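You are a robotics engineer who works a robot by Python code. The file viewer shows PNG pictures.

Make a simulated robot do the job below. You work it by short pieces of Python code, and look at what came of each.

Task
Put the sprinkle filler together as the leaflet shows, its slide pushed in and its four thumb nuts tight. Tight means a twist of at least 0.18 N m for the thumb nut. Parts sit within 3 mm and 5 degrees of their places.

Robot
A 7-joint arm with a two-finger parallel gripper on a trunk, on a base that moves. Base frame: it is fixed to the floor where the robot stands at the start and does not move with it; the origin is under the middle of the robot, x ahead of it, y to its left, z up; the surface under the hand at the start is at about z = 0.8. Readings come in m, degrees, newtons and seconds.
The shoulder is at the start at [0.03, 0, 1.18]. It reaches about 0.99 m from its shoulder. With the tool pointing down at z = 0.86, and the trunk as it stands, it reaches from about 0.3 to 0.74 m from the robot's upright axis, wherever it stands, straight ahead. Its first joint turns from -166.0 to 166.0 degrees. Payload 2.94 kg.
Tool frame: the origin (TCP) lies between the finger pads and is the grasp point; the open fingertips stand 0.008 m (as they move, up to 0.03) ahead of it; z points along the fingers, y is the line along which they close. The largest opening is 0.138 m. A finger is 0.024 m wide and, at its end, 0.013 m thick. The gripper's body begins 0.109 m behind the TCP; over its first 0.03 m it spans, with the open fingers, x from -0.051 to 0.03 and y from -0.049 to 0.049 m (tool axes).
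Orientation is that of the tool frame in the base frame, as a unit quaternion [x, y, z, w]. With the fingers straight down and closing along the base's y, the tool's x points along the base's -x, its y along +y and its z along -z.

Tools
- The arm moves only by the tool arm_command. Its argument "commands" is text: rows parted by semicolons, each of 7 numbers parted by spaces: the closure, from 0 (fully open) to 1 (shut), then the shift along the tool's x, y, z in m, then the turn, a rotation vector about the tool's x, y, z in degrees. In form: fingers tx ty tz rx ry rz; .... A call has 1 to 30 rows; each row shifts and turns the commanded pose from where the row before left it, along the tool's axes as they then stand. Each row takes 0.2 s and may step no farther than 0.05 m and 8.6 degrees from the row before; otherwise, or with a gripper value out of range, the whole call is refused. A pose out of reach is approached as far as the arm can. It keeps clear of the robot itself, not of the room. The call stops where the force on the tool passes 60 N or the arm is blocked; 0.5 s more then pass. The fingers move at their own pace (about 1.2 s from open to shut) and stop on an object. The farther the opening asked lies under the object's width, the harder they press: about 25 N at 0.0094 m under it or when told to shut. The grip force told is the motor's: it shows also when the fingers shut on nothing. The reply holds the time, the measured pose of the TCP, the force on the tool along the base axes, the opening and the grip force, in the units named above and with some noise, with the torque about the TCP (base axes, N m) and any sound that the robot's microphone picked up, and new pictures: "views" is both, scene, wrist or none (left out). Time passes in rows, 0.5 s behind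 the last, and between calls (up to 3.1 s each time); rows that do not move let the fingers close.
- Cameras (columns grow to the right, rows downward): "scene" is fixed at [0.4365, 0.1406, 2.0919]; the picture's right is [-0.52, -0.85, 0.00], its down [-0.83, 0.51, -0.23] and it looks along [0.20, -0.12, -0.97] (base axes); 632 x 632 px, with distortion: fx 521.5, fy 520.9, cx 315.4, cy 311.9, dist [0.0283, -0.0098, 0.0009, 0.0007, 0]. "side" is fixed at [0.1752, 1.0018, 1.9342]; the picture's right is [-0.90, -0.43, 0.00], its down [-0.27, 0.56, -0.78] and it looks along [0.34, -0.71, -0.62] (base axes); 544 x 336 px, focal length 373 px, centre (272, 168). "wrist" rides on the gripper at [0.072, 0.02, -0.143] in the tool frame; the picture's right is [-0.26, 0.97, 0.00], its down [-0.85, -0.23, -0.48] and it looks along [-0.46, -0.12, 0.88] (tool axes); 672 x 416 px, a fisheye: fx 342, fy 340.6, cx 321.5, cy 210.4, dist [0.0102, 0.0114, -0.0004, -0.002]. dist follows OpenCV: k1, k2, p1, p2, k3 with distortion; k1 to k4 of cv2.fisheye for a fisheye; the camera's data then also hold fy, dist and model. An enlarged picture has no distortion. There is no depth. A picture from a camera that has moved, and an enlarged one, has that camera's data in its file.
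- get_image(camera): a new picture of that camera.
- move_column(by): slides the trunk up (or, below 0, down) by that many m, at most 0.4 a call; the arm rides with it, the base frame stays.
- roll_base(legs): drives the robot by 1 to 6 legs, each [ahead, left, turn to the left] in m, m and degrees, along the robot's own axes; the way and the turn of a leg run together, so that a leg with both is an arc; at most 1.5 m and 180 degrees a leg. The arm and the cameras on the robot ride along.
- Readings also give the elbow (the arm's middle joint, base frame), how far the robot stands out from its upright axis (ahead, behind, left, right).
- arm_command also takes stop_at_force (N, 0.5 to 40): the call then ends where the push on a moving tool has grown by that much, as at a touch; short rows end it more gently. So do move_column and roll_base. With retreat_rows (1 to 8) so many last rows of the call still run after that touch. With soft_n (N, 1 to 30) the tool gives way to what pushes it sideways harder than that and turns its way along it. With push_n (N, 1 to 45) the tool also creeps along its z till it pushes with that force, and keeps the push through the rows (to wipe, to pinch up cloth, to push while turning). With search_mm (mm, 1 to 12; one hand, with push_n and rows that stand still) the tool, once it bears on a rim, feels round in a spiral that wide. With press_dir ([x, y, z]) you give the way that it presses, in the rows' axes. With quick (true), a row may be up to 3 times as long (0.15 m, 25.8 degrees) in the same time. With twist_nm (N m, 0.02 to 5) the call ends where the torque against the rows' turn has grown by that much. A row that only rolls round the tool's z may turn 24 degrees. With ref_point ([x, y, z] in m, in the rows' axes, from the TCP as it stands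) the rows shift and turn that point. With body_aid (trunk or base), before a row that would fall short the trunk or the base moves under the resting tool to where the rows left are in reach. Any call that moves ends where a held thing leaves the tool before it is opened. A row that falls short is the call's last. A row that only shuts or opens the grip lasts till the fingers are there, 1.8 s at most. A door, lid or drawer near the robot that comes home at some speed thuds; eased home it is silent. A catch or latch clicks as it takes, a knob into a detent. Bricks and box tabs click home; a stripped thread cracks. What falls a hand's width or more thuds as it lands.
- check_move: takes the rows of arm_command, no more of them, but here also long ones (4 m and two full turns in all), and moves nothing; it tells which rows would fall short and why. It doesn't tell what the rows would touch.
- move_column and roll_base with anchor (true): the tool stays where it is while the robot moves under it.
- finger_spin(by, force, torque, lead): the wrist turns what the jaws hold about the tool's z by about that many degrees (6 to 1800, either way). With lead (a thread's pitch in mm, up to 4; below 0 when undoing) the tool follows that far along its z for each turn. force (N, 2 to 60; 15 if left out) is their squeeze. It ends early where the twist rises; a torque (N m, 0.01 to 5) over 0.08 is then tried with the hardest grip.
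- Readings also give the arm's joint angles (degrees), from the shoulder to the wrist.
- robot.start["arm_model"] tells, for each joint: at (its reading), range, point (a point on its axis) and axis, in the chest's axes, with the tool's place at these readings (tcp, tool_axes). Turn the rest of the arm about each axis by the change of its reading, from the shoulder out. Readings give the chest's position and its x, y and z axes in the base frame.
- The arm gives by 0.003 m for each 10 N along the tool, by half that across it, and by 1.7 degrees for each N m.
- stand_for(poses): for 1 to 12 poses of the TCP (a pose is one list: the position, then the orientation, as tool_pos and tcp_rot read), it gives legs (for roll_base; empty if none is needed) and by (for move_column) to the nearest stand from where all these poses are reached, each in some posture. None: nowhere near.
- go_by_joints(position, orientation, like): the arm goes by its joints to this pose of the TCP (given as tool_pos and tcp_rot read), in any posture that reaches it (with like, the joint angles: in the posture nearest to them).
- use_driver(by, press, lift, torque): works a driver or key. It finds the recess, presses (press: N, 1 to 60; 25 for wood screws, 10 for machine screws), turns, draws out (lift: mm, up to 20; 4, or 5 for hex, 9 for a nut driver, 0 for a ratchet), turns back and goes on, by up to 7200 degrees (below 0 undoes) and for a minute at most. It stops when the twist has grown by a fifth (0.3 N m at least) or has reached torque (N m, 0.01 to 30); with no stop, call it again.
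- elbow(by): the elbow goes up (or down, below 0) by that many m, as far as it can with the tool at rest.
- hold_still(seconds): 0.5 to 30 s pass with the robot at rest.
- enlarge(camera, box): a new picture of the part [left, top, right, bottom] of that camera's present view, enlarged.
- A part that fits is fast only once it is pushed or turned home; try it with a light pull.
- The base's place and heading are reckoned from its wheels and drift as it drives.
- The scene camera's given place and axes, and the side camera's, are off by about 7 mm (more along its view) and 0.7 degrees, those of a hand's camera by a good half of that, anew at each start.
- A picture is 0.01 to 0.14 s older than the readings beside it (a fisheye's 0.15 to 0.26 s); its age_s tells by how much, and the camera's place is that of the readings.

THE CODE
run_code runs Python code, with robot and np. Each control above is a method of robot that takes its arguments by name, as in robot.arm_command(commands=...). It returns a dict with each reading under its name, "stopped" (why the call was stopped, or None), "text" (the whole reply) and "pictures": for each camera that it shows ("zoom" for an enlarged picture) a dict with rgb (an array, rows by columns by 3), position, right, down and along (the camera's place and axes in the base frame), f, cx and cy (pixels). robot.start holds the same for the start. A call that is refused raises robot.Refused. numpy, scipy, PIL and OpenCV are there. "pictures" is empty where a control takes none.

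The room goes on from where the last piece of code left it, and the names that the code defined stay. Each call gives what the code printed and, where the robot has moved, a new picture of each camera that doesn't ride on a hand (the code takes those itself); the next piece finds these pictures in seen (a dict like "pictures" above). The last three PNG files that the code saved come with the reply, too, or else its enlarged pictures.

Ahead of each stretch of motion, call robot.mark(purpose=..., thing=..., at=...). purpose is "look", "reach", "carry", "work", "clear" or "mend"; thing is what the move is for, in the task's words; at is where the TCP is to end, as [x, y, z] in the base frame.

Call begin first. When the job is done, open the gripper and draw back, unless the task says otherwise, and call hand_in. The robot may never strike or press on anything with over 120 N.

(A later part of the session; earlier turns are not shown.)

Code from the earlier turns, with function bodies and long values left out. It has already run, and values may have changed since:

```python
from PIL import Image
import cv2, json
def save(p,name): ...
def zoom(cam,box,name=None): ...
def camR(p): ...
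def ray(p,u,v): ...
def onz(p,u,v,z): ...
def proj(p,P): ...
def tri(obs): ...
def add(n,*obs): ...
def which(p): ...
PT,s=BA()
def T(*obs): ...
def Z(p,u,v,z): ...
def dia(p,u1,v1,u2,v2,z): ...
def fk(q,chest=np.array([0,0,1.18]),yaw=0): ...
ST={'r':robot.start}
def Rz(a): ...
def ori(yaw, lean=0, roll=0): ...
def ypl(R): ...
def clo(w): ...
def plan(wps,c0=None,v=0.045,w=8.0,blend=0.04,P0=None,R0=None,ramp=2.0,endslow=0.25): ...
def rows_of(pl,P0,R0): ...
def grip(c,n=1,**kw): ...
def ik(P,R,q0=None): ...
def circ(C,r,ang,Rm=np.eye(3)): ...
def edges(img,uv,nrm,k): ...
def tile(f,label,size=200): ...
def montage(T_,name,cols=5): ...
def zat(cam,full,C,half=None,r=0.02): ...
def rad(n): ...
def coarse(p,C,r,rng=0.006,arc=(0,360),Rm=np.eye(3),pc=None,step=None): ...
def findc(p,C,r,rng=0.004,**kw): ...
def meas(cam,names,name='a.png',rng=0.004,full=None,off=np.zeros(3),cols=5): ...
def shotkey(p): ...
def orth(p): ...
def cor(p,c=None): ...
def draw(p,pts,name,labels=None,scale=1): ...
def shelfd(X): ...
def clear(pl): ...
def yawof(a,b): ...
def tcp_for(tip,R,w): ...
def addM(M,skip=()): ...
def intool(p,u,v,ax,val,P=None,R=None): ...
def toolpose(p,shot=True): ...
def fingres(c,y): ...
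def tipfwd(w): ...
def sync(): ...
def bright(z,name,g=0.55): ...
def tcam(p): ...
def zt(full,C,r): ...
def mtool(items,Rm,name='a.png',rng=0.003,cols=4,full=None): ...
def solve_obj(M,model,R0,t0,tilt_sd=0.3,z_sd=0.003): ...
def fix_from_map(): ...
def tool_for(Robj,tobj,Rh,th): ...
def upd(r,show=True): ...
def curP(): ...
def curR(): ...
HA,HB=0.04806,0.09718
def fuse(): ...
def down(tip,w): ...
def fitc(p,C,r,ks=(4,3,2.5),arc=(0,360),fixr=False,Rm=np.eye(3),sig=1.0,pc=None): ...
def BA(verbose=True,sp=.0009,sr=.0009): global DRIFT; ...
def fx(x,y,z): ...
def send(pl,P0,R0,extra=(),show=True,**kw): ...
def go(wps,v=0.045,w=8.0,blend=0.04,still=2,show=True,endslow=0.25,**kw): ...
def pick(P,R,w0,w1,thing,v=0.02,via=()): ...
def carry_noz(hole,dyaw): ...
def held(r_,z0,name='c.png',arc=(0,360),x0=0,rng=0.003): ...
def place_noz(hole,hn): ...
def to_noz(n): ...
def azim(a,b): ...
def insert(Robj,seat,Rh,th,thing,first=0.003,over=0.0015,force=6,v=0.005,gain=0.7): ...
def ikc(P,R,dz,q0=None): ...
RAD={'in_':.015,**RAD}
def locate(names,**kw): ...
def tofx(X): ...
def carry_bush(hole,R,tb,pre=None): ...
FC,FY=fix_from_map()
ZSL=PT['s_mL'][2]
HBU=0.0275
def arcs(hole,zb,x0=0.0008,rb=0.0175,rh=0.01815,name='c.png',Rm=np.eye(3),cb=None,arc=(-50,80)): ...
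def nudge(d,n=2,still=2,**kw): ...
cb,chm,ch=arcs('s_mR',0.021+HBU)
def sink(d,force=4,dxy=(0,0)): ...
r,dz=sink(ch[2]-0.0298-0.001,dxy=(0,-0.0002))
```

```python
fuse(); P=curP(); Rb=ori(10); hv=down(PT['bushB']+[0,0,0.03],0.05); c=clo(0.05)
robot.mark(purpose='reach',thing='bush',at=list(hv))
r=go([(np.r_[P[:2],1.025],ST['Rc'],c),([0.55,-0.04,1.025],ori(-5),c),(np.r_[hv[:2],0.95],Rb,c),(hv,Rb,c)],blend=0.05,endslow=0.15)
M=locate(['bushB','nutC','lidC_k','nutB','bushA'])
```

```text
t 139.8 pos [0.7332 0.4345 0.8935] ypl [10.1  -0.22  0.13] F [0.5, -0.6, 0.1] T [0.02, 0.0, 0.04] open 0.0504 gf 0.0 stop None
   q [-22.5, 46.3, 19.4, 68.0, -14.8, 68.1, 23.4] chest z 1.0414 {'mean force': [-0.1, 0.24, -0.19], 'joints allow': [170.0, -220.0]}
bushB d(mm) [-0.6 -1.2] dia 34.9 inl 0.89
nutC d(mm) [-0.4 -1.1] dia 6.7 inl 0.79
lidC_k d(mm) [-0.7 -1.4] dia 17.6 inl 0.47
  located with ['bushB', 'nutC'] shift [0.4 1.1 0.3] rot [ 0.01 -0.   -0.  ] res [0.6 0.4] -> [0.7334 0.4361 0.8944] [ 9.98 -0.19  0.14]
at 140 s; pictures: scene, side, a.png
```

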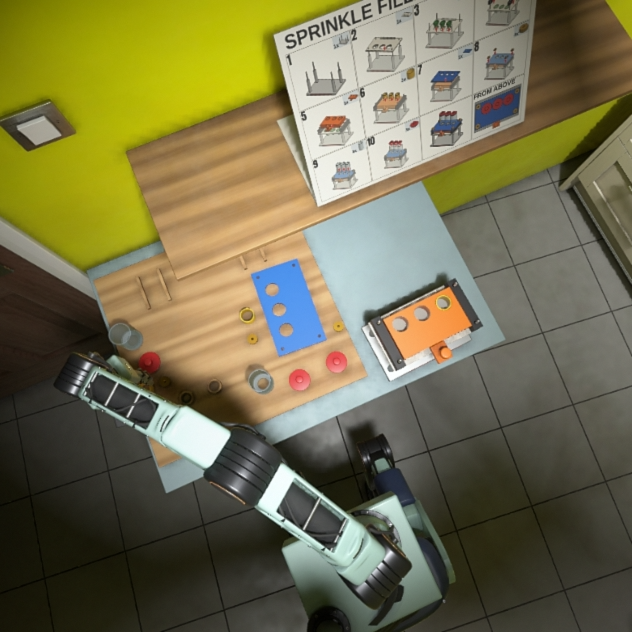

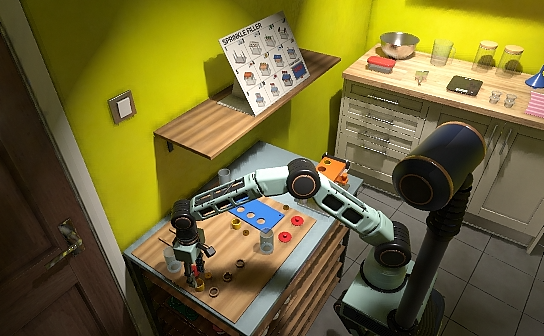

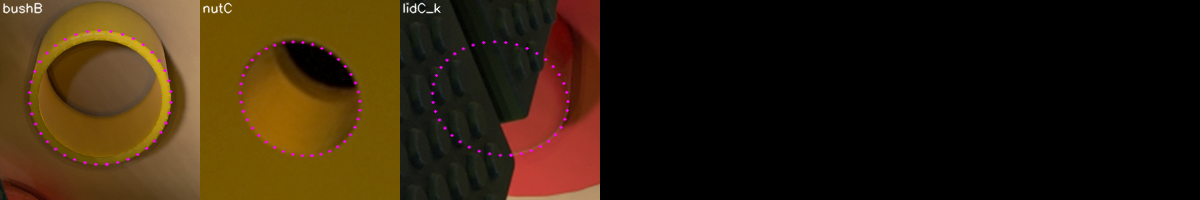

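```python
g=down(PT['bushB']-[0,0,0.009],0.035)
r=pick(g,Rb,0.05,0.018,'bush')
assert 0.032<r['opening']<0.038
def carry_bush(hole,R,tb,pre=None):
    c=ST['c']; P=curP(); hv=PT[hole]+[0,0,HBU+0.005]-R@tb
    robot.mark(purpose='carry',thing='bush',at=list(hv))
    pre=[(np.r_[P[0]-0.02,P[1]-0.02,0.975],ST['Rc'],c)] if pre is None else pre
    return go(pre+[(np.r_[hv[0]+0.02,hv[1]+0.10,1.04],R,c),(np.r_[hv[:2],1.04],R,c),(hv,R,c)],blend=0.05,endslow=0.12)
r=carry_bush('s_mM',ori(FY),np.array([0,0,0.021]))
M=locate(['s_mL','pFL_top','pFR_top','pBL_top','b_h3','b_h4','b_m2'],cols=7)
cb,chm,ch=arcs('s_mM',0.021+HBU)
```

```text
t 142.0 pos [0.7322 0.4307 0.8568] ypl [ 9.98  0.33 -0.14] F [0.5, -0.2, -0.2] T [0.02, 0.01, 0.0] open 0.0345 gf 24.8 stop None
   q [-22.6, 48.2, 18.5, 71.0, -15.6, 63.0, 23.9] chest z 1.0414 {'mean force': [-0.04, 0.32, 0.11], 'joints allow': [180.0, -220.0]}
t 146.7 pos [ 0.5268 -0.202   0.9935] ypl [-5.84 -0.01  0.23] F [0.2, -0.7, -0.3] T [0.0, 0.03, 0.01] open 0.0345 gf 24.6 stop None
   q [37.7, 23.6, -1.4, 87.2, 0.7, 69.3, -41.9] chest z 1.0417 {'mean force': [0.19, -0.18, -0.73], 'joints allow': [260.0, -140.0]}
s_mL d(mm) [-1.8 -0.6] dia 36.1 inl 0.86
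pFR_top d(mm) [-0.8  1.2] dia 4.0 inl 1.00
pBL_top d(mm) [-1.1  0.6] dia 4.0 inl 0.71
b_h3 d(mm) [-1.4  0.2] dia 8.0 inl 1.00
b_h4 d(mm) [-1.5 -0.3] dia 7.9 inl 1.00
b_m2 d(mm) [-2.  -0.3] dia 34.1 inl 1.00
  located with ['pFR_top', 'pBL_top', 'b_h3', 'b_h4', 'b_m2'] shift [ 0.8 -0.8  0.7] rot [ 0.04 -0.04  0.01] res [0.2 0.6 0.2 0.3 0.6] -> [ 0.5277 -0.2016  0.9946] [-5.86 -0.    0.26]
  foot [-0.0012  0.0001  0.0485] inl 0.96 hole [ 0.0024 -0.0001  0.0542] inl 0.93 hole by map [0.0015 0.0012 0.0542]
at 147 s; pictures: scene, side, a.png, c.png
```

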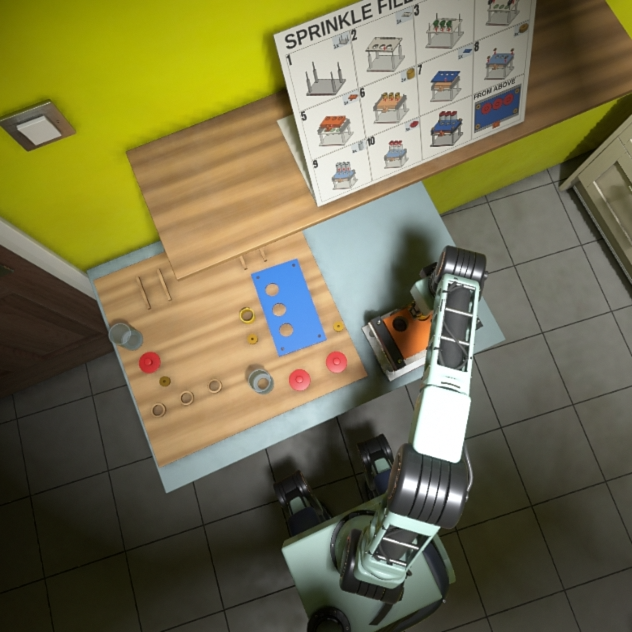

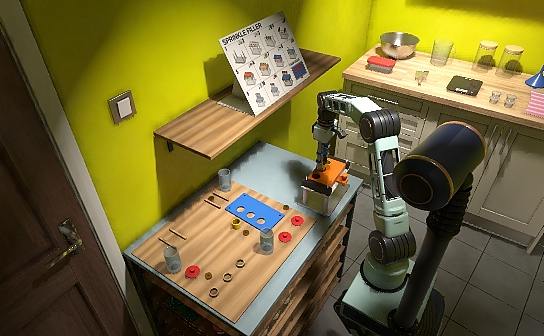

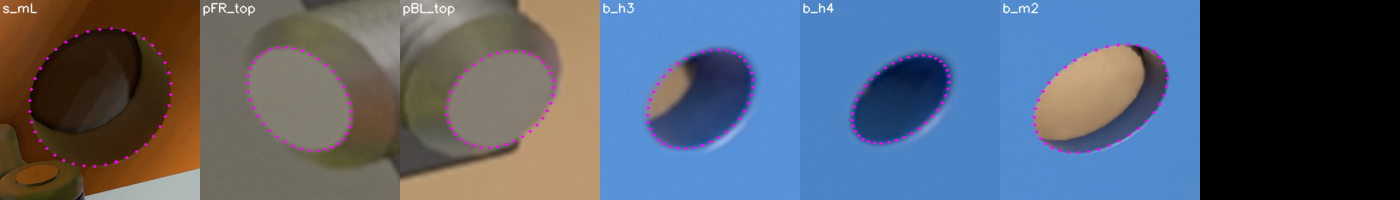

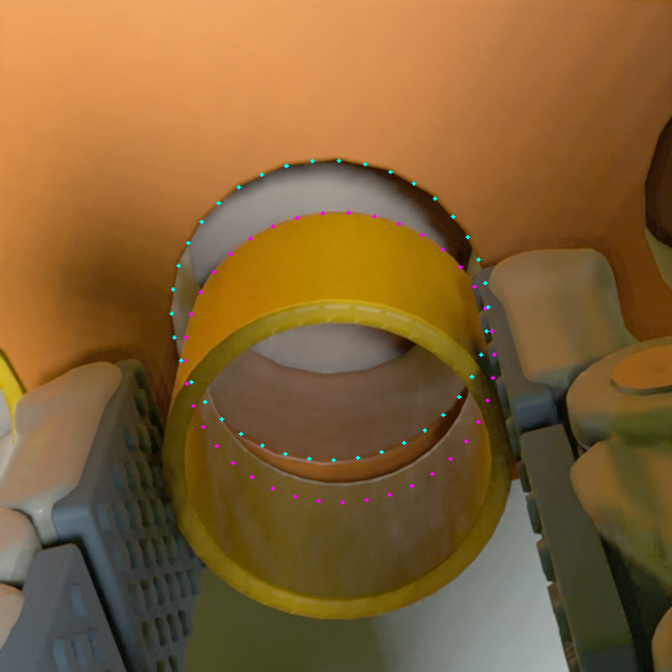

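```python
PT['s_mM']=curP()+curR()@chm; PT['s_mL']=curP()+curR()@M['s_mL']['C']; PT['s_mL'][2]=ZSL
robot.mark(purpose='carry',thing='bush',at=list(curP()+[-0.003,0,-0.022]))
nudge([chm[0]-cb[0],chm[1]-cb[1],chm[2]-cb[2]-0.002],n=3)
M=locate(['s_mL','pFR_top','pBL_top','b_h3','b_h4'],name=None)
cb,chm,ch=arcs('s_mM',0.021+HBU,x0=cb[0])
```

```text
t 147.8 pos [ 0.5237 -0.2025  0.9894] ypl [-5.84 -0.01  0.23] F [-0.1, -0.8, -0.9] T [0.0, -0.01, 0.0] open 0.0345 gf 25.1 stop None
   q [37.9, 23.5, -1.5, 87.9, 0.8, 68.7, -42.2] chest z 1.0417 {'mean force': [0.08, 0.0, -0.27], 'joints allow': [260.0, -140.0]}
s_mL d(mm) [-0.1 -0.3] dia 36.2 inl 0.79
pFR_top d(mm) [-0.3 -0.1] dia 4.0 inl 1.00
pBL_top d(mm) [-0.4 -0.4] dia 4.0 inl 0.81
b_h3 d(mm) [-0.6 -0.8] dia 8.0 inl 1.00
b_h4 d(mm) [-0.5 -1.2] dia 7.9 inl 1.00
  located with ['s_mL', 'pFR_top', 'pBL_top', 'b_h3', 'b_h4'] shift [0.2 0.2 0.3] rot [ 0.05 -0.02  0.02] res [0.6 0.4 0.2 0.5 0.5] -> [ 0.5243 -0.2012  0.9907] [-5.87  0.05  0.24]
  foot [-0.0012  0.0001  0.0485] inl 0.96 hole [-0.0008 -0.0003  0.0503] inl 0.89 hole by map [-0.0009 -0.0002  0.0503]
at 148 s; pictures: scene, side, c.png
```

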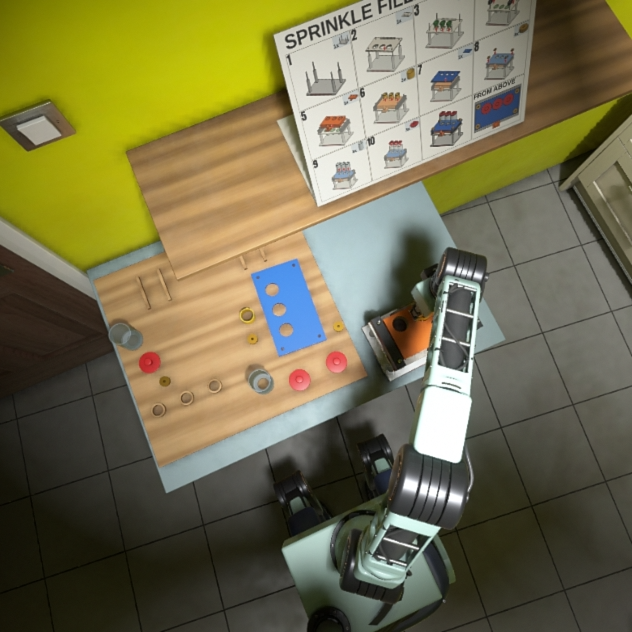

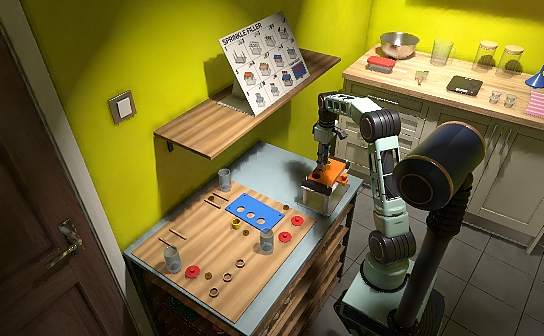

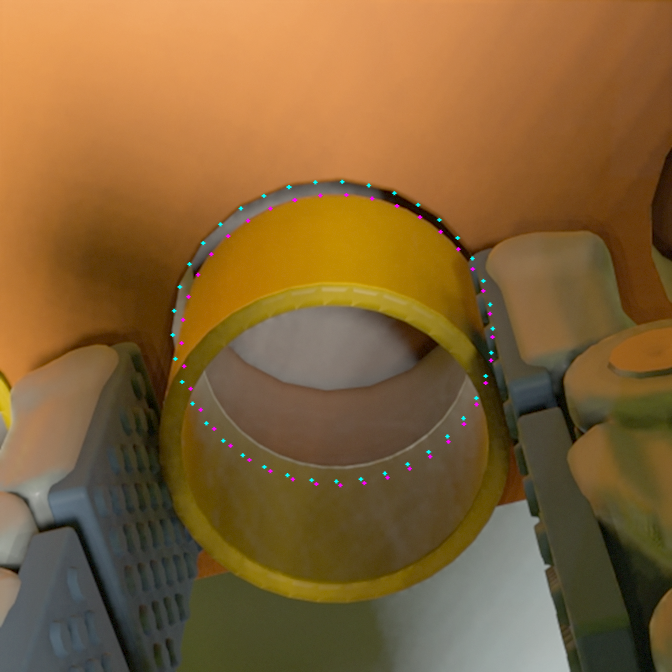

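```python
r,dz=sink(ch[2]-0.0298-0.0025,dxy=(0.0003,-0.0004))
assert dz>0.012
robot.mark(purpose='clear',thing='bush',at=list(curP())); r=grip(clo(0.05),2)
bright(zoom('wrist',[200,120,420,280]),'c.png')
fuse(); P=curP(); Rb=ori(-4,16); gA=tcp_for(PT['bushA']+[0.002,0,-0.009],Rb,0.035); hv=gA+[-0.008,0,0.038]; c=clo(0.05)
wps=[(np.r_[P[:2],1.025],ST['Rc'],c),([0.58,-0.04,1.025],ori(-5,6),c),(hv+[-0.03,0,0.05],Rb,c),(hv,Rb,c)]
pl,_,_=plan(wps,blend=0.05,R0=ST['Rc']); o=clear(pl); assert min(x[0] for x in o)>0.025
robot.mark(purpose='reach',thing='bush',at=list(hv))
r=go(wps,blend=0.05,endslow=0.15)
M=locate(['bushA','nutB','b_m2','b_m3','b_h4','b_h1'])
```

```text
t 149.7 pos [ 0.5245 -0.202   0.9717] ypl [-5.84 -0.01  0.23] F [0.0, 0.3, -0.2] T [0.03, 0.02, 0.0] open 0.0345 gf 25.1 stop None
   q [37.9, 24.5, -1.5, 89.7, 0.8, 66.0, -42.2] chest z 1.0417 {'joints allow': [260.0, -140.0]}
  sank mm 19.0 of 18.0
t 150.7 pos [ 0.5244 -0.2019  0.972 ] ypl [-5.84 -0.01  0.23] F [0.1, 0.1, -0.4] T [0.04, -0.01, -0.02] open 0.0502 gf 0.1 stop None
   q [37.9, 24.4, -1.5, 89.7, 0.8, 66.0, -42.2] chest z 1.0417 {'mean force': [-0.16, -0.15, -0.04], 'joints allow': [260.0, -140.0]}
min shelf clearance [0.152 0.151 0.148 0.143 0.138 0.131 0.12  0.108 0.095 0.085 0.078 0.069
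 0.058 0.054] ik err 0.0 q end [ -4.  28.  -0. 100.   0.  36.  -0.]
t 154.0 pos [0.7442 0.134  0.891 ] ypl [-3.8  16.1  -0.16] F [0.6, -0.7, 1.2] T [0.02, 0.03, 0.0] open 0.0502 gf 0.0 stop None
   q [4.4, 28.3, 11.2, 100.8, -9.3, 35.6, 6.9] chest z 1.0415 {'mean force': [0.22, 0.25, 0.28], 'joints allow': [220.0, -220.0]}
bushA d(mm) [ 0.5 -1.7] dia 34.8 inl 0.96
nutB d(mm) [ 0.5 -1.7] dia 6.7 inl 0.93
b_m2 d(mm) [ 0.6 -1.8] dia 34.5 inl 0.96
b_m3 d(mm) [ 0.5 -1.6] dia 34.4 inl 0.90
b_h1 d(mm) [0.7 2.8] dia 8.8 inl 0.44
  located with ['bushA', 'nutB', 'b_m2', 'b_m3'] shift [-0.4  1.6 -0.2] rot [ 0.01  0.   -0.  ] res [0.1 0.2 0.3 0.3] -> [0.7434 0.1359 0.8908] [-3.83 16.09 -0.14]
at 154 s; pictures: scene, side, c.png, a.png
```

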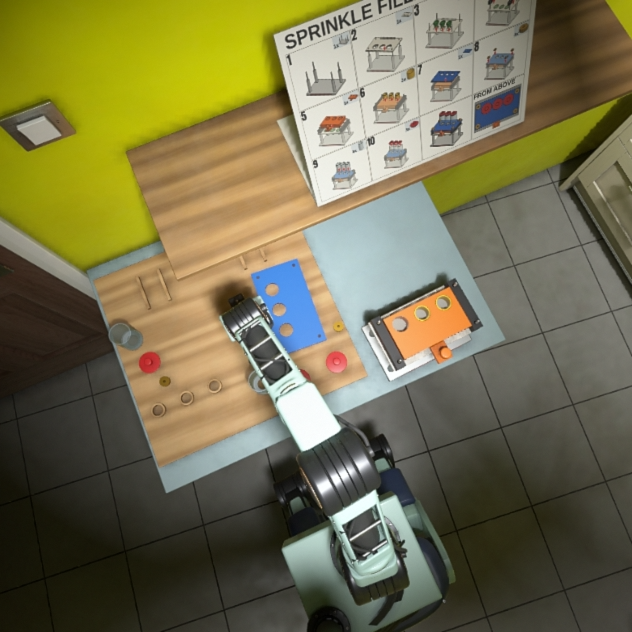

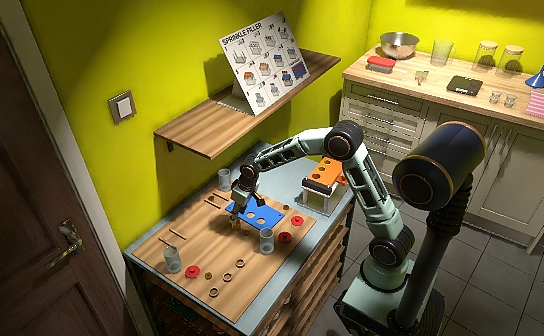

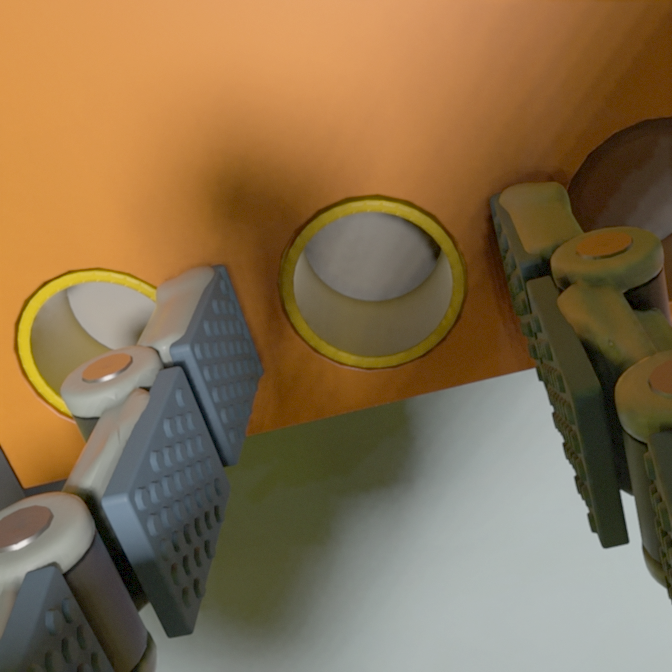

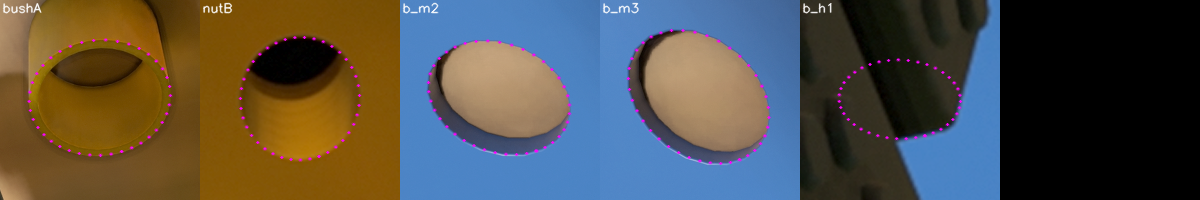

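```python
est=ST['est']
Ms=meas('scene',['s_mL','s_mM','s_mR','pBL_top'],rng=0.002,name='b.png',cols=4)
for n in 'LMR': print(tofx(Ms['s_m'+n]['C']))
PT['s_mL']=Ms['s_mL']['C']
r=pick(gA,Rb,0.05,0.018,'bush')
assert 0.032<r['opening']<0.038
locate(['nutB','b_m2','b_m3'],name=None); P,R=curP(),curR()
tb=R.T@(PT['bushA']-P); RmA=R.T@ori(ypl(R)[0]); print('bush top in tool',tb)
m=mtool({'rim':(tb,0.0175)},RmA,name=None)['rim']; tb=m['C']; print(tb)
Rp=ori(FY+10)@RmA.T; print(ypl(Rp))
r=carry_bush('s_mL',Rp,tb,pre=[(P+[-0.02,0,0.05],ST['Rc'],ST['c']),([0.66,0.07,0.975],ST['Rc'],ST['c'])])
M=locate(['pFL_top','pFR_top','pBR_top','b_h3','b_h4','b_m2','nutA'],cols=7)
cb,chm,ch=arcs('s_mL',0,cb=tb+RmA[:,2]*HBU,Rm=RmA)
print('offset',RmA.T@(chm-cb))
```

```text
s_mL d(mm) [0.2 0. ] dia 36.4 inl 0.99
s_mM d(mm) [-0.1 -0.7] dia 35.8 inl 0.86
s_mR d(mm) [-1.2 -2. ] dia 35.8 inl 0.86
pBL_top d(mm) [ 0.1 -0.1] dia 4.1 inl 0.92
[0.0249 0.0532 0.9404]
[ 0.0248 -0.0024  0.9404]
[ 0.0248 -0.0575  0.9404]
t 156.2 pos [0.754  0.1331 0.8555] ypl [-3.8  16.1  -0.16] F [-0.5, -0.4, -0.2] T [-0.01, -0.01, 0.0] open 0.0351 gf 24.7 stop None
   q [3.5, 32.8, 10.1, 100.0, -10.3, 31.9, 7.6] chest z 1.0415 {'mean force': [-0.01, 0.06, -0.26], 'joints allow': [220.0, -220.0]}
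nutB d(mm) [ 0.1 -0.9] dia 6.7 inl 0.83
b_m2 d(mm) [ 0.  -1.2] dia 34.4 inl 0.97
b_m3 d(mm) [ 0.  -1.1] dia 34.5 inl 0.88
  located with ['nutB', 'b_m2', 'b_m3'] shift [ 0.1  0.9 -0.3] rot [ 0.   -0.    0.01] res [0.1 0.5 0.2] -> [0.7541 0.1339 0.8553] [-3.84 16.06 -0.12]
bush top in tool [ 0.0006 -0.0001  0.0209]
rim d(mm) [-0.1  0.1] dia 34.8 inl 0.78
[ 0.0005 -0.0001  0.021 ]
[ 4.2802 16.0622 -0.1243]
t 159.5 pos [ 0.524  -0.1501  0.9933] ypl [ 4.3  16.09 -0.15] F [-0.1, 0.9, 0.0] T [0.0, 0.02, -0.02] open 0.0351 gf 24.5 stop None
   q [40.5, 11.2, -1.6, 106.5, 16.5, 53.9, -63.5] chest z 1.0415 {'mean force': [0.37, -0.56, -0.19], 'joints allow': [240.0, -110.0]}
pFL_top d(mm) [-0.9 -0.6] dia 4.4 inl 0.64
pFR_top d(mm) [-0.8  0.1] dia 4.0 inl 0.96
pBR_top d(mm) [-1.4  0.4] dia 4.0 inl 0.97
b_h3 d(mm) [-1.8 -1.4] dia 8.0 inl 1.00
b_h4 d(mm) [-1.9 -2. ] dia 7.9 inl 1.00
b_m2 d(mm) [-2.4 -1.6] dia 34.1 inl 1.00
nutA d(mm) [-1.7 -1.1] dia 6.7 inl 1.00
  located with ['pFL_top', 'pFR_top', 'pBR_top', 'b_h3', 'b_h4', 'b_m2', 'nutA'] shift [0.6 0.4 0.9] rot [ 0.07 -0.06  0.01] res [0.7 0.3 0.1 0.5 0.4 0.1 0.4] -> [ 0.5255 -0.1494  0.9947] [ 4.25 16.15 -0.05]
  foot [0.0083 0.     0.0473] inl 0.94 hole [0.01   0.0024 0.0537] inl 0.97 hole by map [0.0098 0.0023 0.0538]
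offset [-0.0001  0.0023  0.0066]
at 160 s; pictures: scene, side, b.png, a.png, c.png
```

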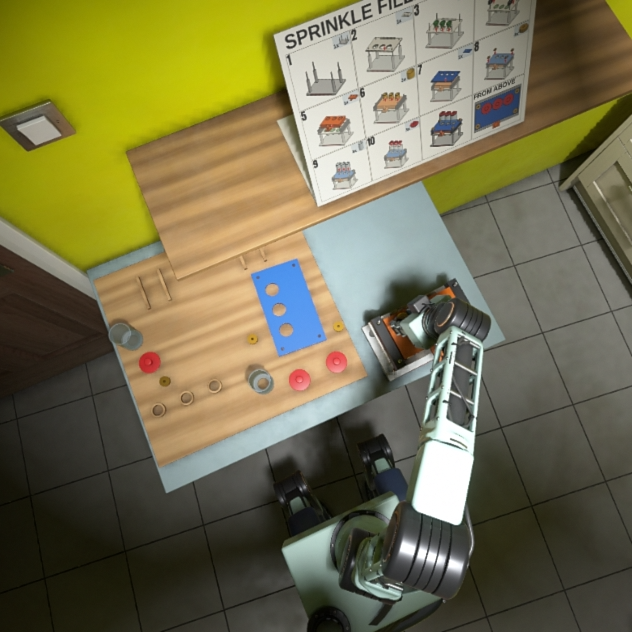

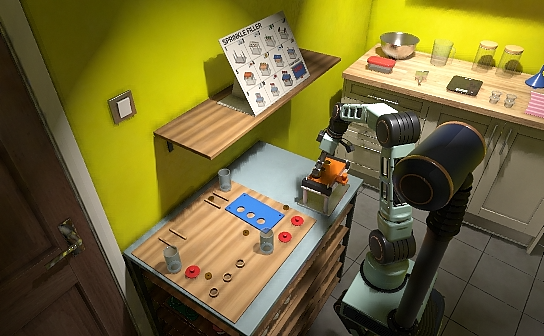

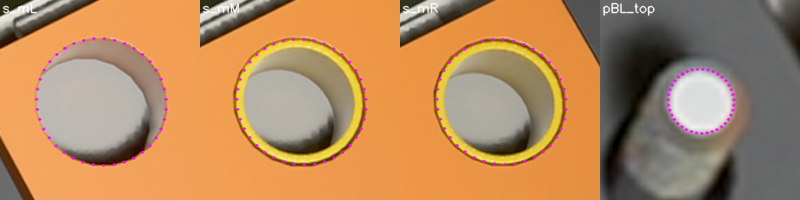

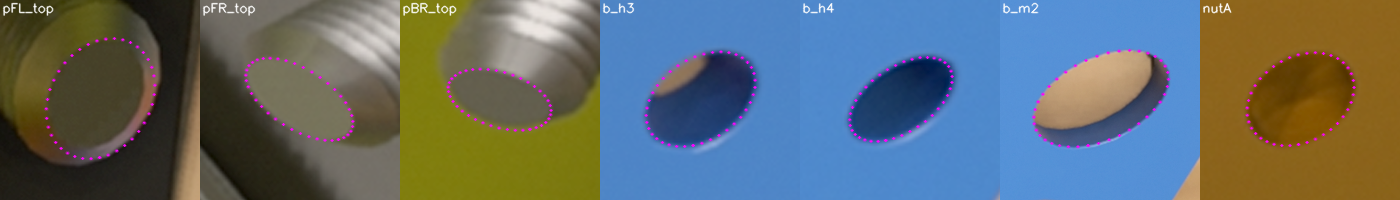

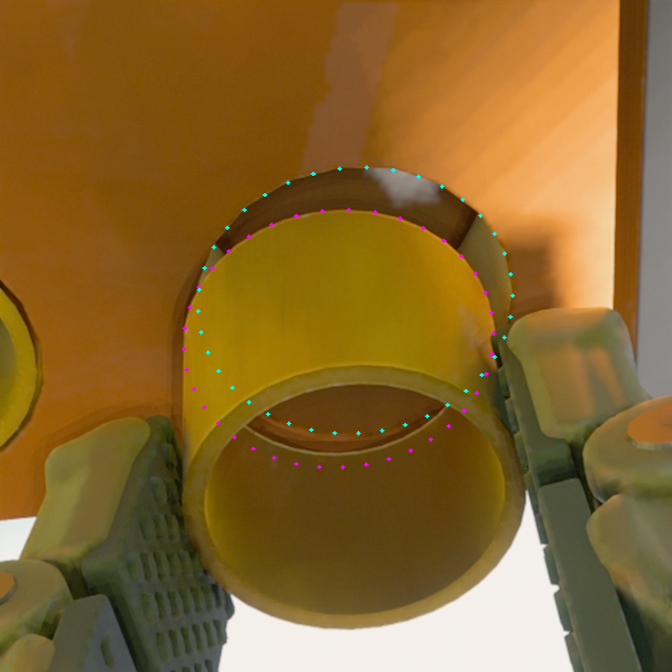

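```python
robot.mark(purpose='carry',thing='bush',at=list(curP()+[0,0.002,-0.018]))
nudge((chm-cb)-RmA[:,2]*0.002,n=3)
M=locate(['pFR_top','pBR_top','b_h3','b_h4','nutA'],name=None)
cb,chm,ch=arcs('s_mL',0,cb=cb,Rm=RmA)
off=RmA.T@(chm-cb); print('offset',off)
```

```text
t 160.6 pos [ 0.5264 -0.1464  0.9886] ypl [ 4.18 16.09 -0.13] F [-0.1, 0.1, -0.6] T [0.01, 0.01, 0.02] open 0.0351 gf 25.5 stop None
   q [40.4, 11.2, -1.5, 107.4, 16.6, 53.0, -63.6] chest z 1.0415 {'mean force': [0.18, 0.35, 0.16], 'joints allow': [240.0, -110.0]}
pFR_top d(mm) [1.1 0.3] dia 4.0 inl 0.90
pBR_top d(mm) [0.8 0.3] dia 4.0 inl 0.92
b_h3 d(mm) [ 0.8 -1. ] dia 8.0 inl 1.00
b_h4 d(mm) [ 0.7 -1.6] dia 7.9 inl 1.00
nutA d(mm) [ 0.8 -0.7] dia 6.7 inl 1.00
  located with ['pFR_top', 'pBR_top', 'b_h3', 'b_h4', 'nutA'] shift [-1.3  0.4  0.7] rot [0.03 0.01 0.02] res [0.2 0.4 0.  0.8 0.2] -> [ 0.5252 -0.1461  0.9899] [ 4.14 16.06 -0.06]
  foot [0.0083 0.     0.0473] inl 0.93 hole [ 0.0071 -0.0002  0.0495] inl 0.85 hole by map [ 0.0083 -0.001   0.0492]
offset [-0.0017 -0.0003  0.0018]
at 161 s; pictures: scene, side, c.png
```

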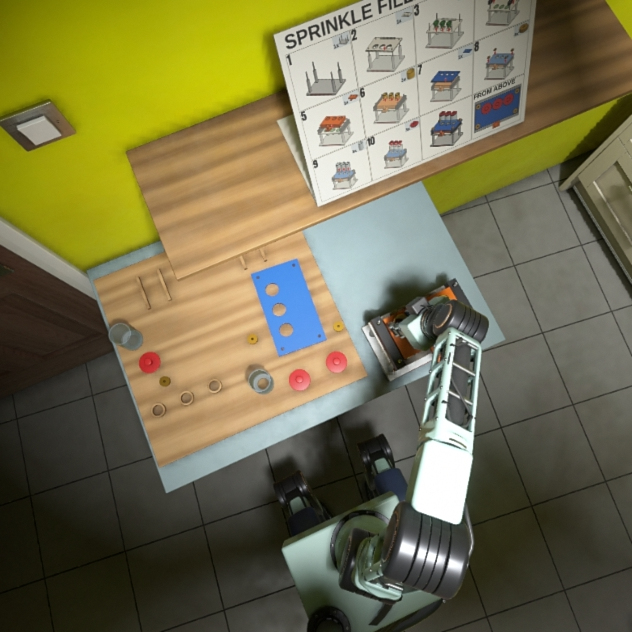

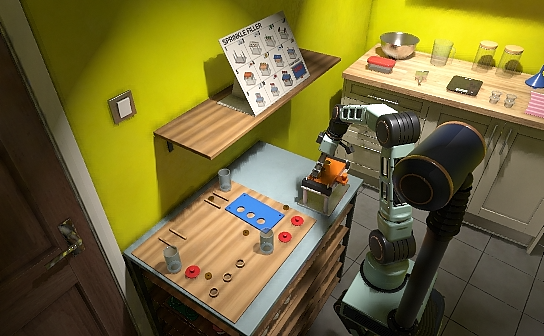

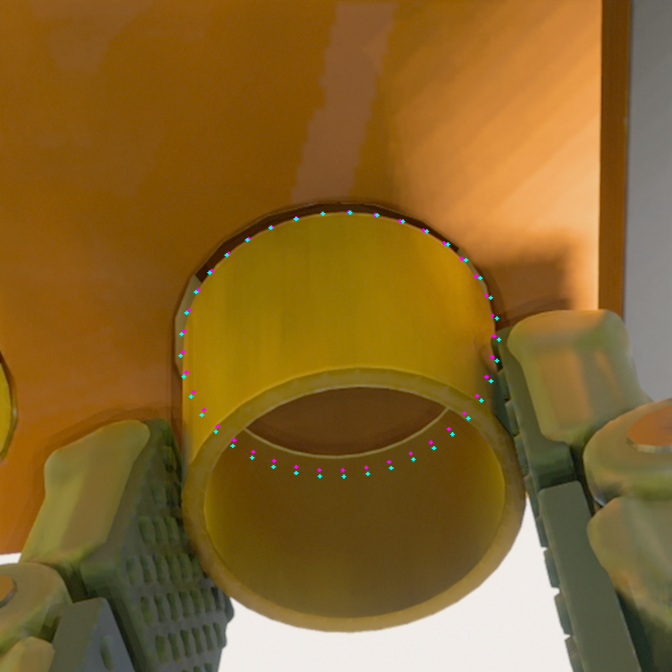

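```python
def arcs(hole,zb,x0=0.0008,rb=0.0175,rh=0.01815,name='c.png',Rm=np.eye(3),cb=None,arc=(-50,80),kh=(3,2,2),kb=(6,4,3),dh=0):
    P,R=curP(),curR(); ch=R.T@(PT[hole]-P); cb=np.array([x0,0,zb]) if cb is None else cb
    full=robot.get_image(camera='wrist')['pictures']['wrist']; z=zt(full,cb,max(rb,rh)+0.003); pc=tcam(z)
    fb=fitc(z,cb,rb,ks=kb,arc=arc,fixr=True,pc=pc,Rm=Rm); fh=fitc(z,ch+Rm[:,0]*dh,rh,ks=kh,arc=arc,fixr=True,pc=pc,Rm=Rm)
    im=(255*(z['rgb']/255.)**0.6).astype(np.uint8)
    for f,col in((fb,(255,0,255)),(fh,(0,255,255))):
        for q in f['ring']: cv2.circle(im,tuple(np.round(q*16).astype(int)),24,col,-1,cv2.LINE_AA,4)
    Image.fromarray(im).save(name)
    print('  foot',fb['C'],'inl %.2f'%fb['inl'],'hole',fh['C'],'inl %.2f'%fh['inl'],'hole by map',ch)
    return fb['C'],fh['C'],ch
cb,chm,ch=arcs('s_mL',0,cb=cb,Rm=RmA,dh=0.0003)
off=RmA.T@(chm-cb); print('offset',off)
```

```text
foot [0.0083 0.     0.0473] inl 0.93 hole [ 0.0082 -0.0005  0.0492] inl 0.90 hole by map [ 0.0083 -0.001   0.0492]
offset [-0.0006 -0.0005  0.0018]
at 161 s; pictures: c.png
```

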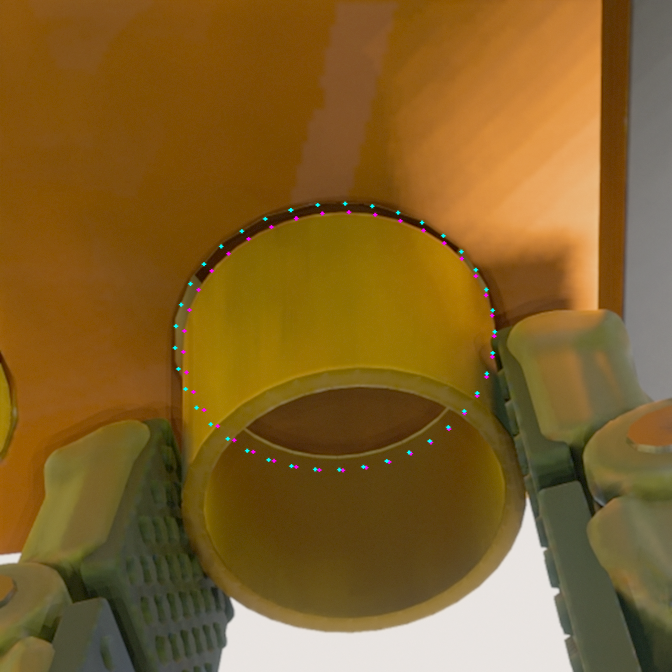

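```python
P=curP(); Rc=ST['Rc']; c=ST['c']; o=curR()@RmA@np.array([-0.0005,-0.0006,0]); ey=Rz(FY)[:,1]
pl=[(P+o-[0,0,z]+ey*y,Rc,c) for z,y in((0.0005,0),(0.002,0),(0.004,0),(0.007,0),(0.010,0.0005),(0.012,0.0014),(0.014,0.0023))]
r=send(pl,P,Rc,['%.4f 0 0 0 0 0 0'%c],stop_at_force=5); dz=P[2]-curP()[2]; print(dz)
if dz>0.009:
    robot.mark(purpose='clear',thing='bush',at=list(curP())); r=grip(clo(0.05),2)
bright(zoom('wrist',[200,120,420,280]),'c.png')
```

```text
t 162.5 pos [ 0.5266 -0.1452  0.9746] ypl [ 4.18 16.09 -0.13] F [0.6, -1.2, 0.0] T [-0.01, 0.02, 0.0] open 0.0351 gf 24.3 stop None
   q [40.3, 11.9, -1.3, 108.9, 17.1, 50.8, -64.1] chest z 1.0415 {'joints allow': [270.0, -110.0]}
0.015301864509752128
t 163.2 pos [ 0.5266 -0.1452  0.9746] ypl [ 4.18 16.09 -0.13] F [-0.7, 0.5, -0.5] T [0.01, 0.0, 0.01] open 0.05 gf 0.1 stop None
   q [40.3, 12.0, -1.3, 108.9, 17.1, 50.8, -64.1] chest z 1.0415 {'mean force': [-0.33, -0.12, -0.08], 'joints allow': [270.0, -110.0]}
at 163 s; pictures: scene, side, c.png
```

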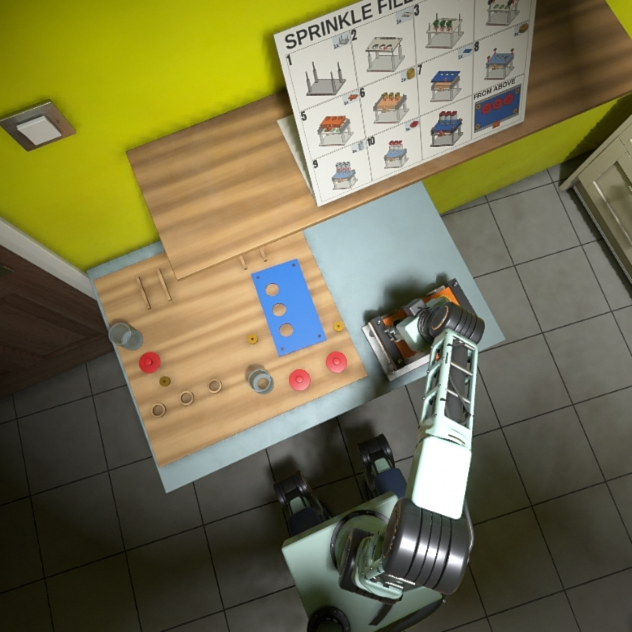

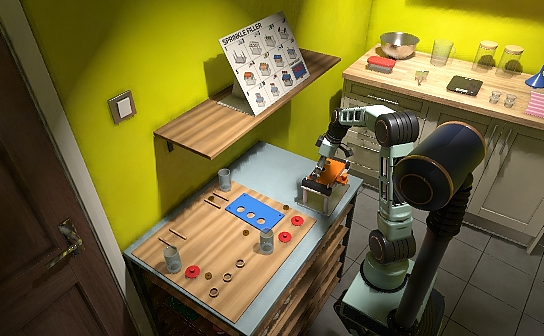

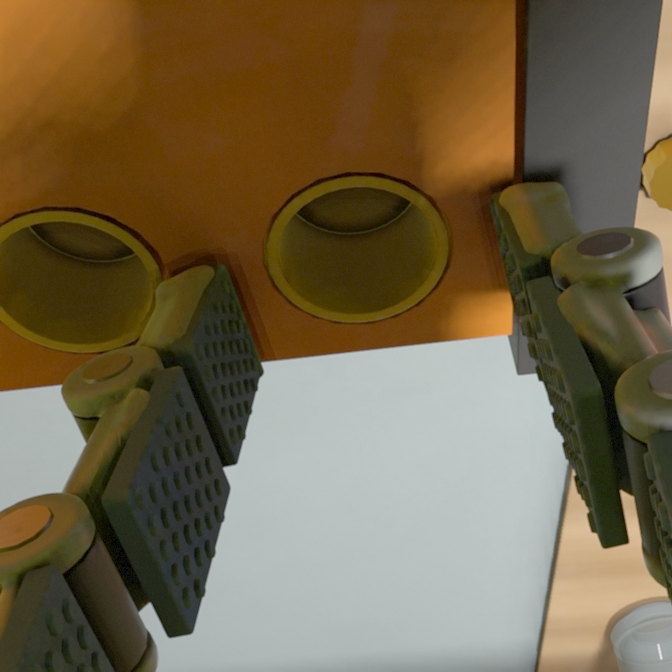

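```python
yb=(azim('b_h1','b_h4')+azim('b_h2','b_h3'))/2; cB=np.mean([PT['b_h%d'%i] for i in (1,2,3,4)],0); RB=Rz(yb+90); print(yb,cB)
for n in ['b_h1','b_h2','b_h3','b_h4','b_m1','b_m2','b_m3','b_c1','b_c2','b_c3']: print(n,RB.T@(PT[n]-cB))
Rg=ori(yb); gB=down(cB+Rz(yb)@[-0.04,0,-0.0055],0.1246); hv=gB+[0,0,0.028]
fuse(); P=curP()
wps=[(np.r_[P[:2],1.025],ST['Rc'],clo(0.05)),([0.61,-0.02,1.0],ori(-8,5),clo(0.1)),(hv+[-0.015,0,0.05],Rg,0),(hv,Rg,0)]
pl,_,_=plan(wps,blend=0.05,R0=ST['Rc']); o=clear(pl); assert min(x[0] for x in o)>0.02
robot.mark(purpose='reach',thing='blue plate',at=list(hv))
r=go(wps,blend=0.05,endslow=0.15)
M=locate(['b_h3','b_h4','b_m2','b_m3','nutA','nutB','b_h1'],cols=7)
est=ST['est']
RAD={'bu_':.0175,**RAD}
for n,y in(('L',.0547),('M',-.0004),('R',-.0554)): PT['bu_'+n]=fx(0.0248,y,ZSL-0.0005)
Ms=meas('scene',['bu_L','bu_M','bu_R'],rng=0.002,name='b.png',cols=3)
for n in 'LMR': print(tofx(Ms['bu_'+n]['C']))
zq=zoom('scene',[355,265,495,405],'c.png')
```

```text
-12.672039746403282 [0.7291 0.0347 0.815 ]
b_h1 [ 0.0481 -0.0971 -0.    ]
b_h2 [-0.0481 -0.0973 -0.    ]
b_h3 [-0.0481  0.0972  0.    ]
b_h4 [0.0481 0.0972 0.    ]
b_m1 [ 0.024 -0.055 -0.   ]
b_m2 [ 0.0241  0.0001 -0.    ]
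b_m3 [0.024  0.0552 0.    ]
b_c1 [ 0.0621 -0.1122 -0.    ]
b_c2 [-0.0625 -0.1119 -0.    ]
b_c3 [-0.0622  0.1121 -0.    ]
min shelf clearance [0.194 0.184 0.165 0.144 0.122 0.099 0.078 0.05  0.032 0.034 0.038] ik err 0.0 q end [ 6. 35.  0. 93.  0. 51. -2.]
t 165.9 pos [0.6885 0.0445 0.854 ] ypl [-12.63  -0.1   -0.13] F [-0.3, 0.5, -0.2] T [-0.01, 0.03, 0.02] open 0.1381 gf 0.0 stop None
   q [10.3, 35.1, 6.2, 93.7, -4.7, 51.5, 1.8] chest z 1.0412 {'mean force': [0.12, -0.14, -0.03], 'joints allow': [220.0, -210.0]}
b_h3 d(mm) [ 0.3 -0.8] dia 8.2 inl 0.97
b_h4 d(mm) [ 0.6 -0.7] dia 8.2 inl 0.75
b_m2 d(mm) [ 0.2 -0.9] dia 34.1 inl 0.79
b_m3 d(mm) [ 0.4 -0.7] dia 34.1 inl 0.81
nutA d(mm) [ 0.1 -0.7] dia 6.7 inl 1.00
nutB d(mm) [ 0.3 -1. ] dia 6.7 inl 0.97
b_h1 d(mm) [ 0.  -0.8] dia 7.9 inl 0.89
  located with ['b_h3', 'b_h4', 'b_m2', 'b_m3', 'nutA', 'nutB', 'b_h1'] shift [-0.3  0.8  0.1] rot [ 0.01 -0.01  0.04] res [0.3 0.9 0.3 0.5 0.6 0.4 0.3] -> [0.6889 0.0454 0.8531] [-12.66  -0.1   -0.09]
bu_L d(mm) [-0.1 -0.3] dia 34.7 inl 1.00
bu_M d(mm) [ 0.3 -0.9] dia 34.8 inl 0.90
bu_R d(mm) [ 0.1 -1. ] dia 34.8 inl 0.97
[0.0248 0.0544 0.9399]
[ 0.0252 -0.0012  0.9399]
[ 0.025  -0.0564  0.9399]
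at 166 s; pictures: scene, side, a.png, b.png, c.png
```

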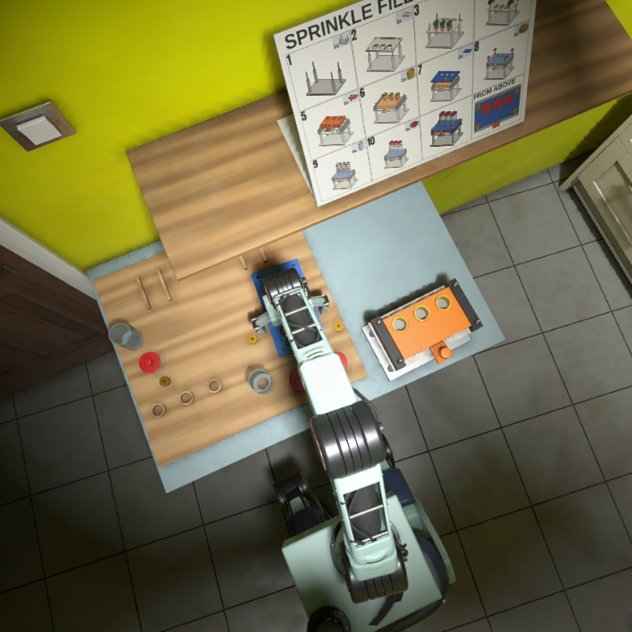

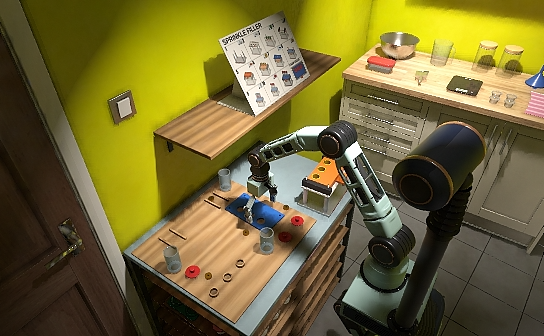

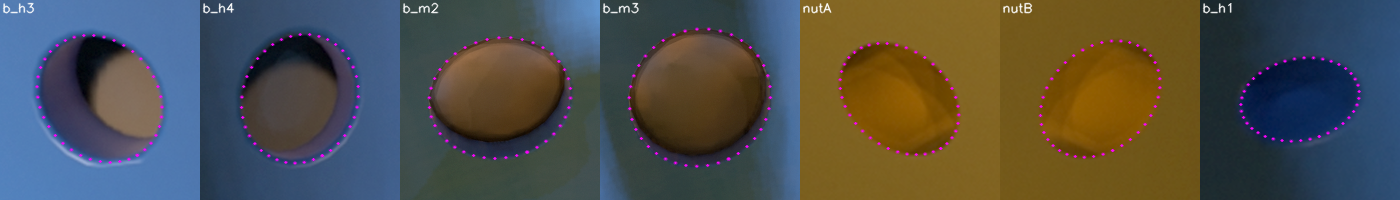

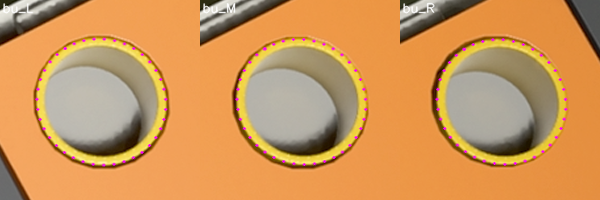

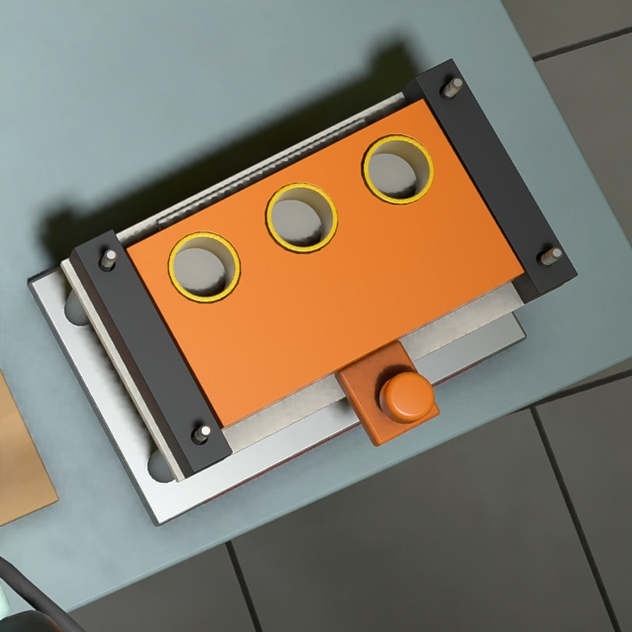

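```python
for n in 'LMR': PT['bu_'+n]=Ms['bu_'+n]['C']
r=pick(gB,Rg,0.138,0.105,'blue plate',v=0.015)
M=locate(['nutA','nutB'],name=None); P,R=curP(),curR()
BM={'h1':[HA,-HB,0],'h2':[-HA,-HB,0],'h3':[-HA,HB,0],'h4':[HA,HB,0],'m1':[.024,-.0551,0],'m2':[.024,0,0],'m3':[.024,.0551,0]}
Rb0=R.T@RB; tb0=R.T@(cB-P)
def meas_blue(R0,t0,name='a.png'):
    Mb=mtool({n:(R0@np.array(BM[n])+t0,.004 if n[0]=='h' else .0171) for n in('h1','h2','h3','h4','m2','m3')},R0,name=name,rng=0.003,cols=6)
    return solve_obj({n:f for n,f in Mb.items() if f['inl']>0.7},BM,R0,t0,z_sd=0.002,tilt_sd=1.0)
Rbl,tbl=meas_blue(Rb0,tb0); print(tbl,ypl(Rbl.T))
save(robot.get_image(camera='wrist')['pictures']['wrist'],'b.png')
```

```text
t 168.1 pos [0.6912 0.0426 0.8223] ypl [-12.63  -0.11  -0.01] F [0.5, 1.2, 3.4] T [-0.03, -0.11, 0.1] open 0.1249 gf 25.3 stop None
   q [10.3, 38.1, 5.9, 94.2, -4.9, 48.0, 1.7] chest z 1.0413 {'mean force': [-0.06, 0.88, 1.47], 'joints allow': [220.0, -210.0]}
nutA d(mm) [ 0.1 -0.8] dia 6.7 inl 1.00
nutB d(mm) [ 0.1 -1.5] dia 6.7 inl 1.00
  located with ['nutA', 'nutB'] shift [-0.2  1.2  0.4] rot [-0.    0.    0.02] res [0.3 0.4] -> [0.6906 0.044  0.8231] [-12.63  -0.12  -0.01]
h1 d(mm) [0.3 0. ] dia 7.9 inl 0.94
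h2 d(mm) [0.2 0.2] dia 8.0 inl 1.00
h3 d(mm) [0.5 0.1] dia 8.3 inl 0.99
h4 d(mm) [ 0.8 -0.2] dia 8.2 inl 0.75
m2 d(mm) [ 0.5 -0. ] dia 34.2 inl 0.78
m3 d(mm) [ 0.7 -0. ] dia 34.2 inl 0.83
  solve: shift mm [0.49 0.05 0.16] rot deg [ 0.11  0.08 -0.15] res mm 0.1
[-0.0396 -0.0001  0.0078] [-89.8085  -0.0059   0.0773]
at 168 s; pictures: scene, side, a.png, b.png
```

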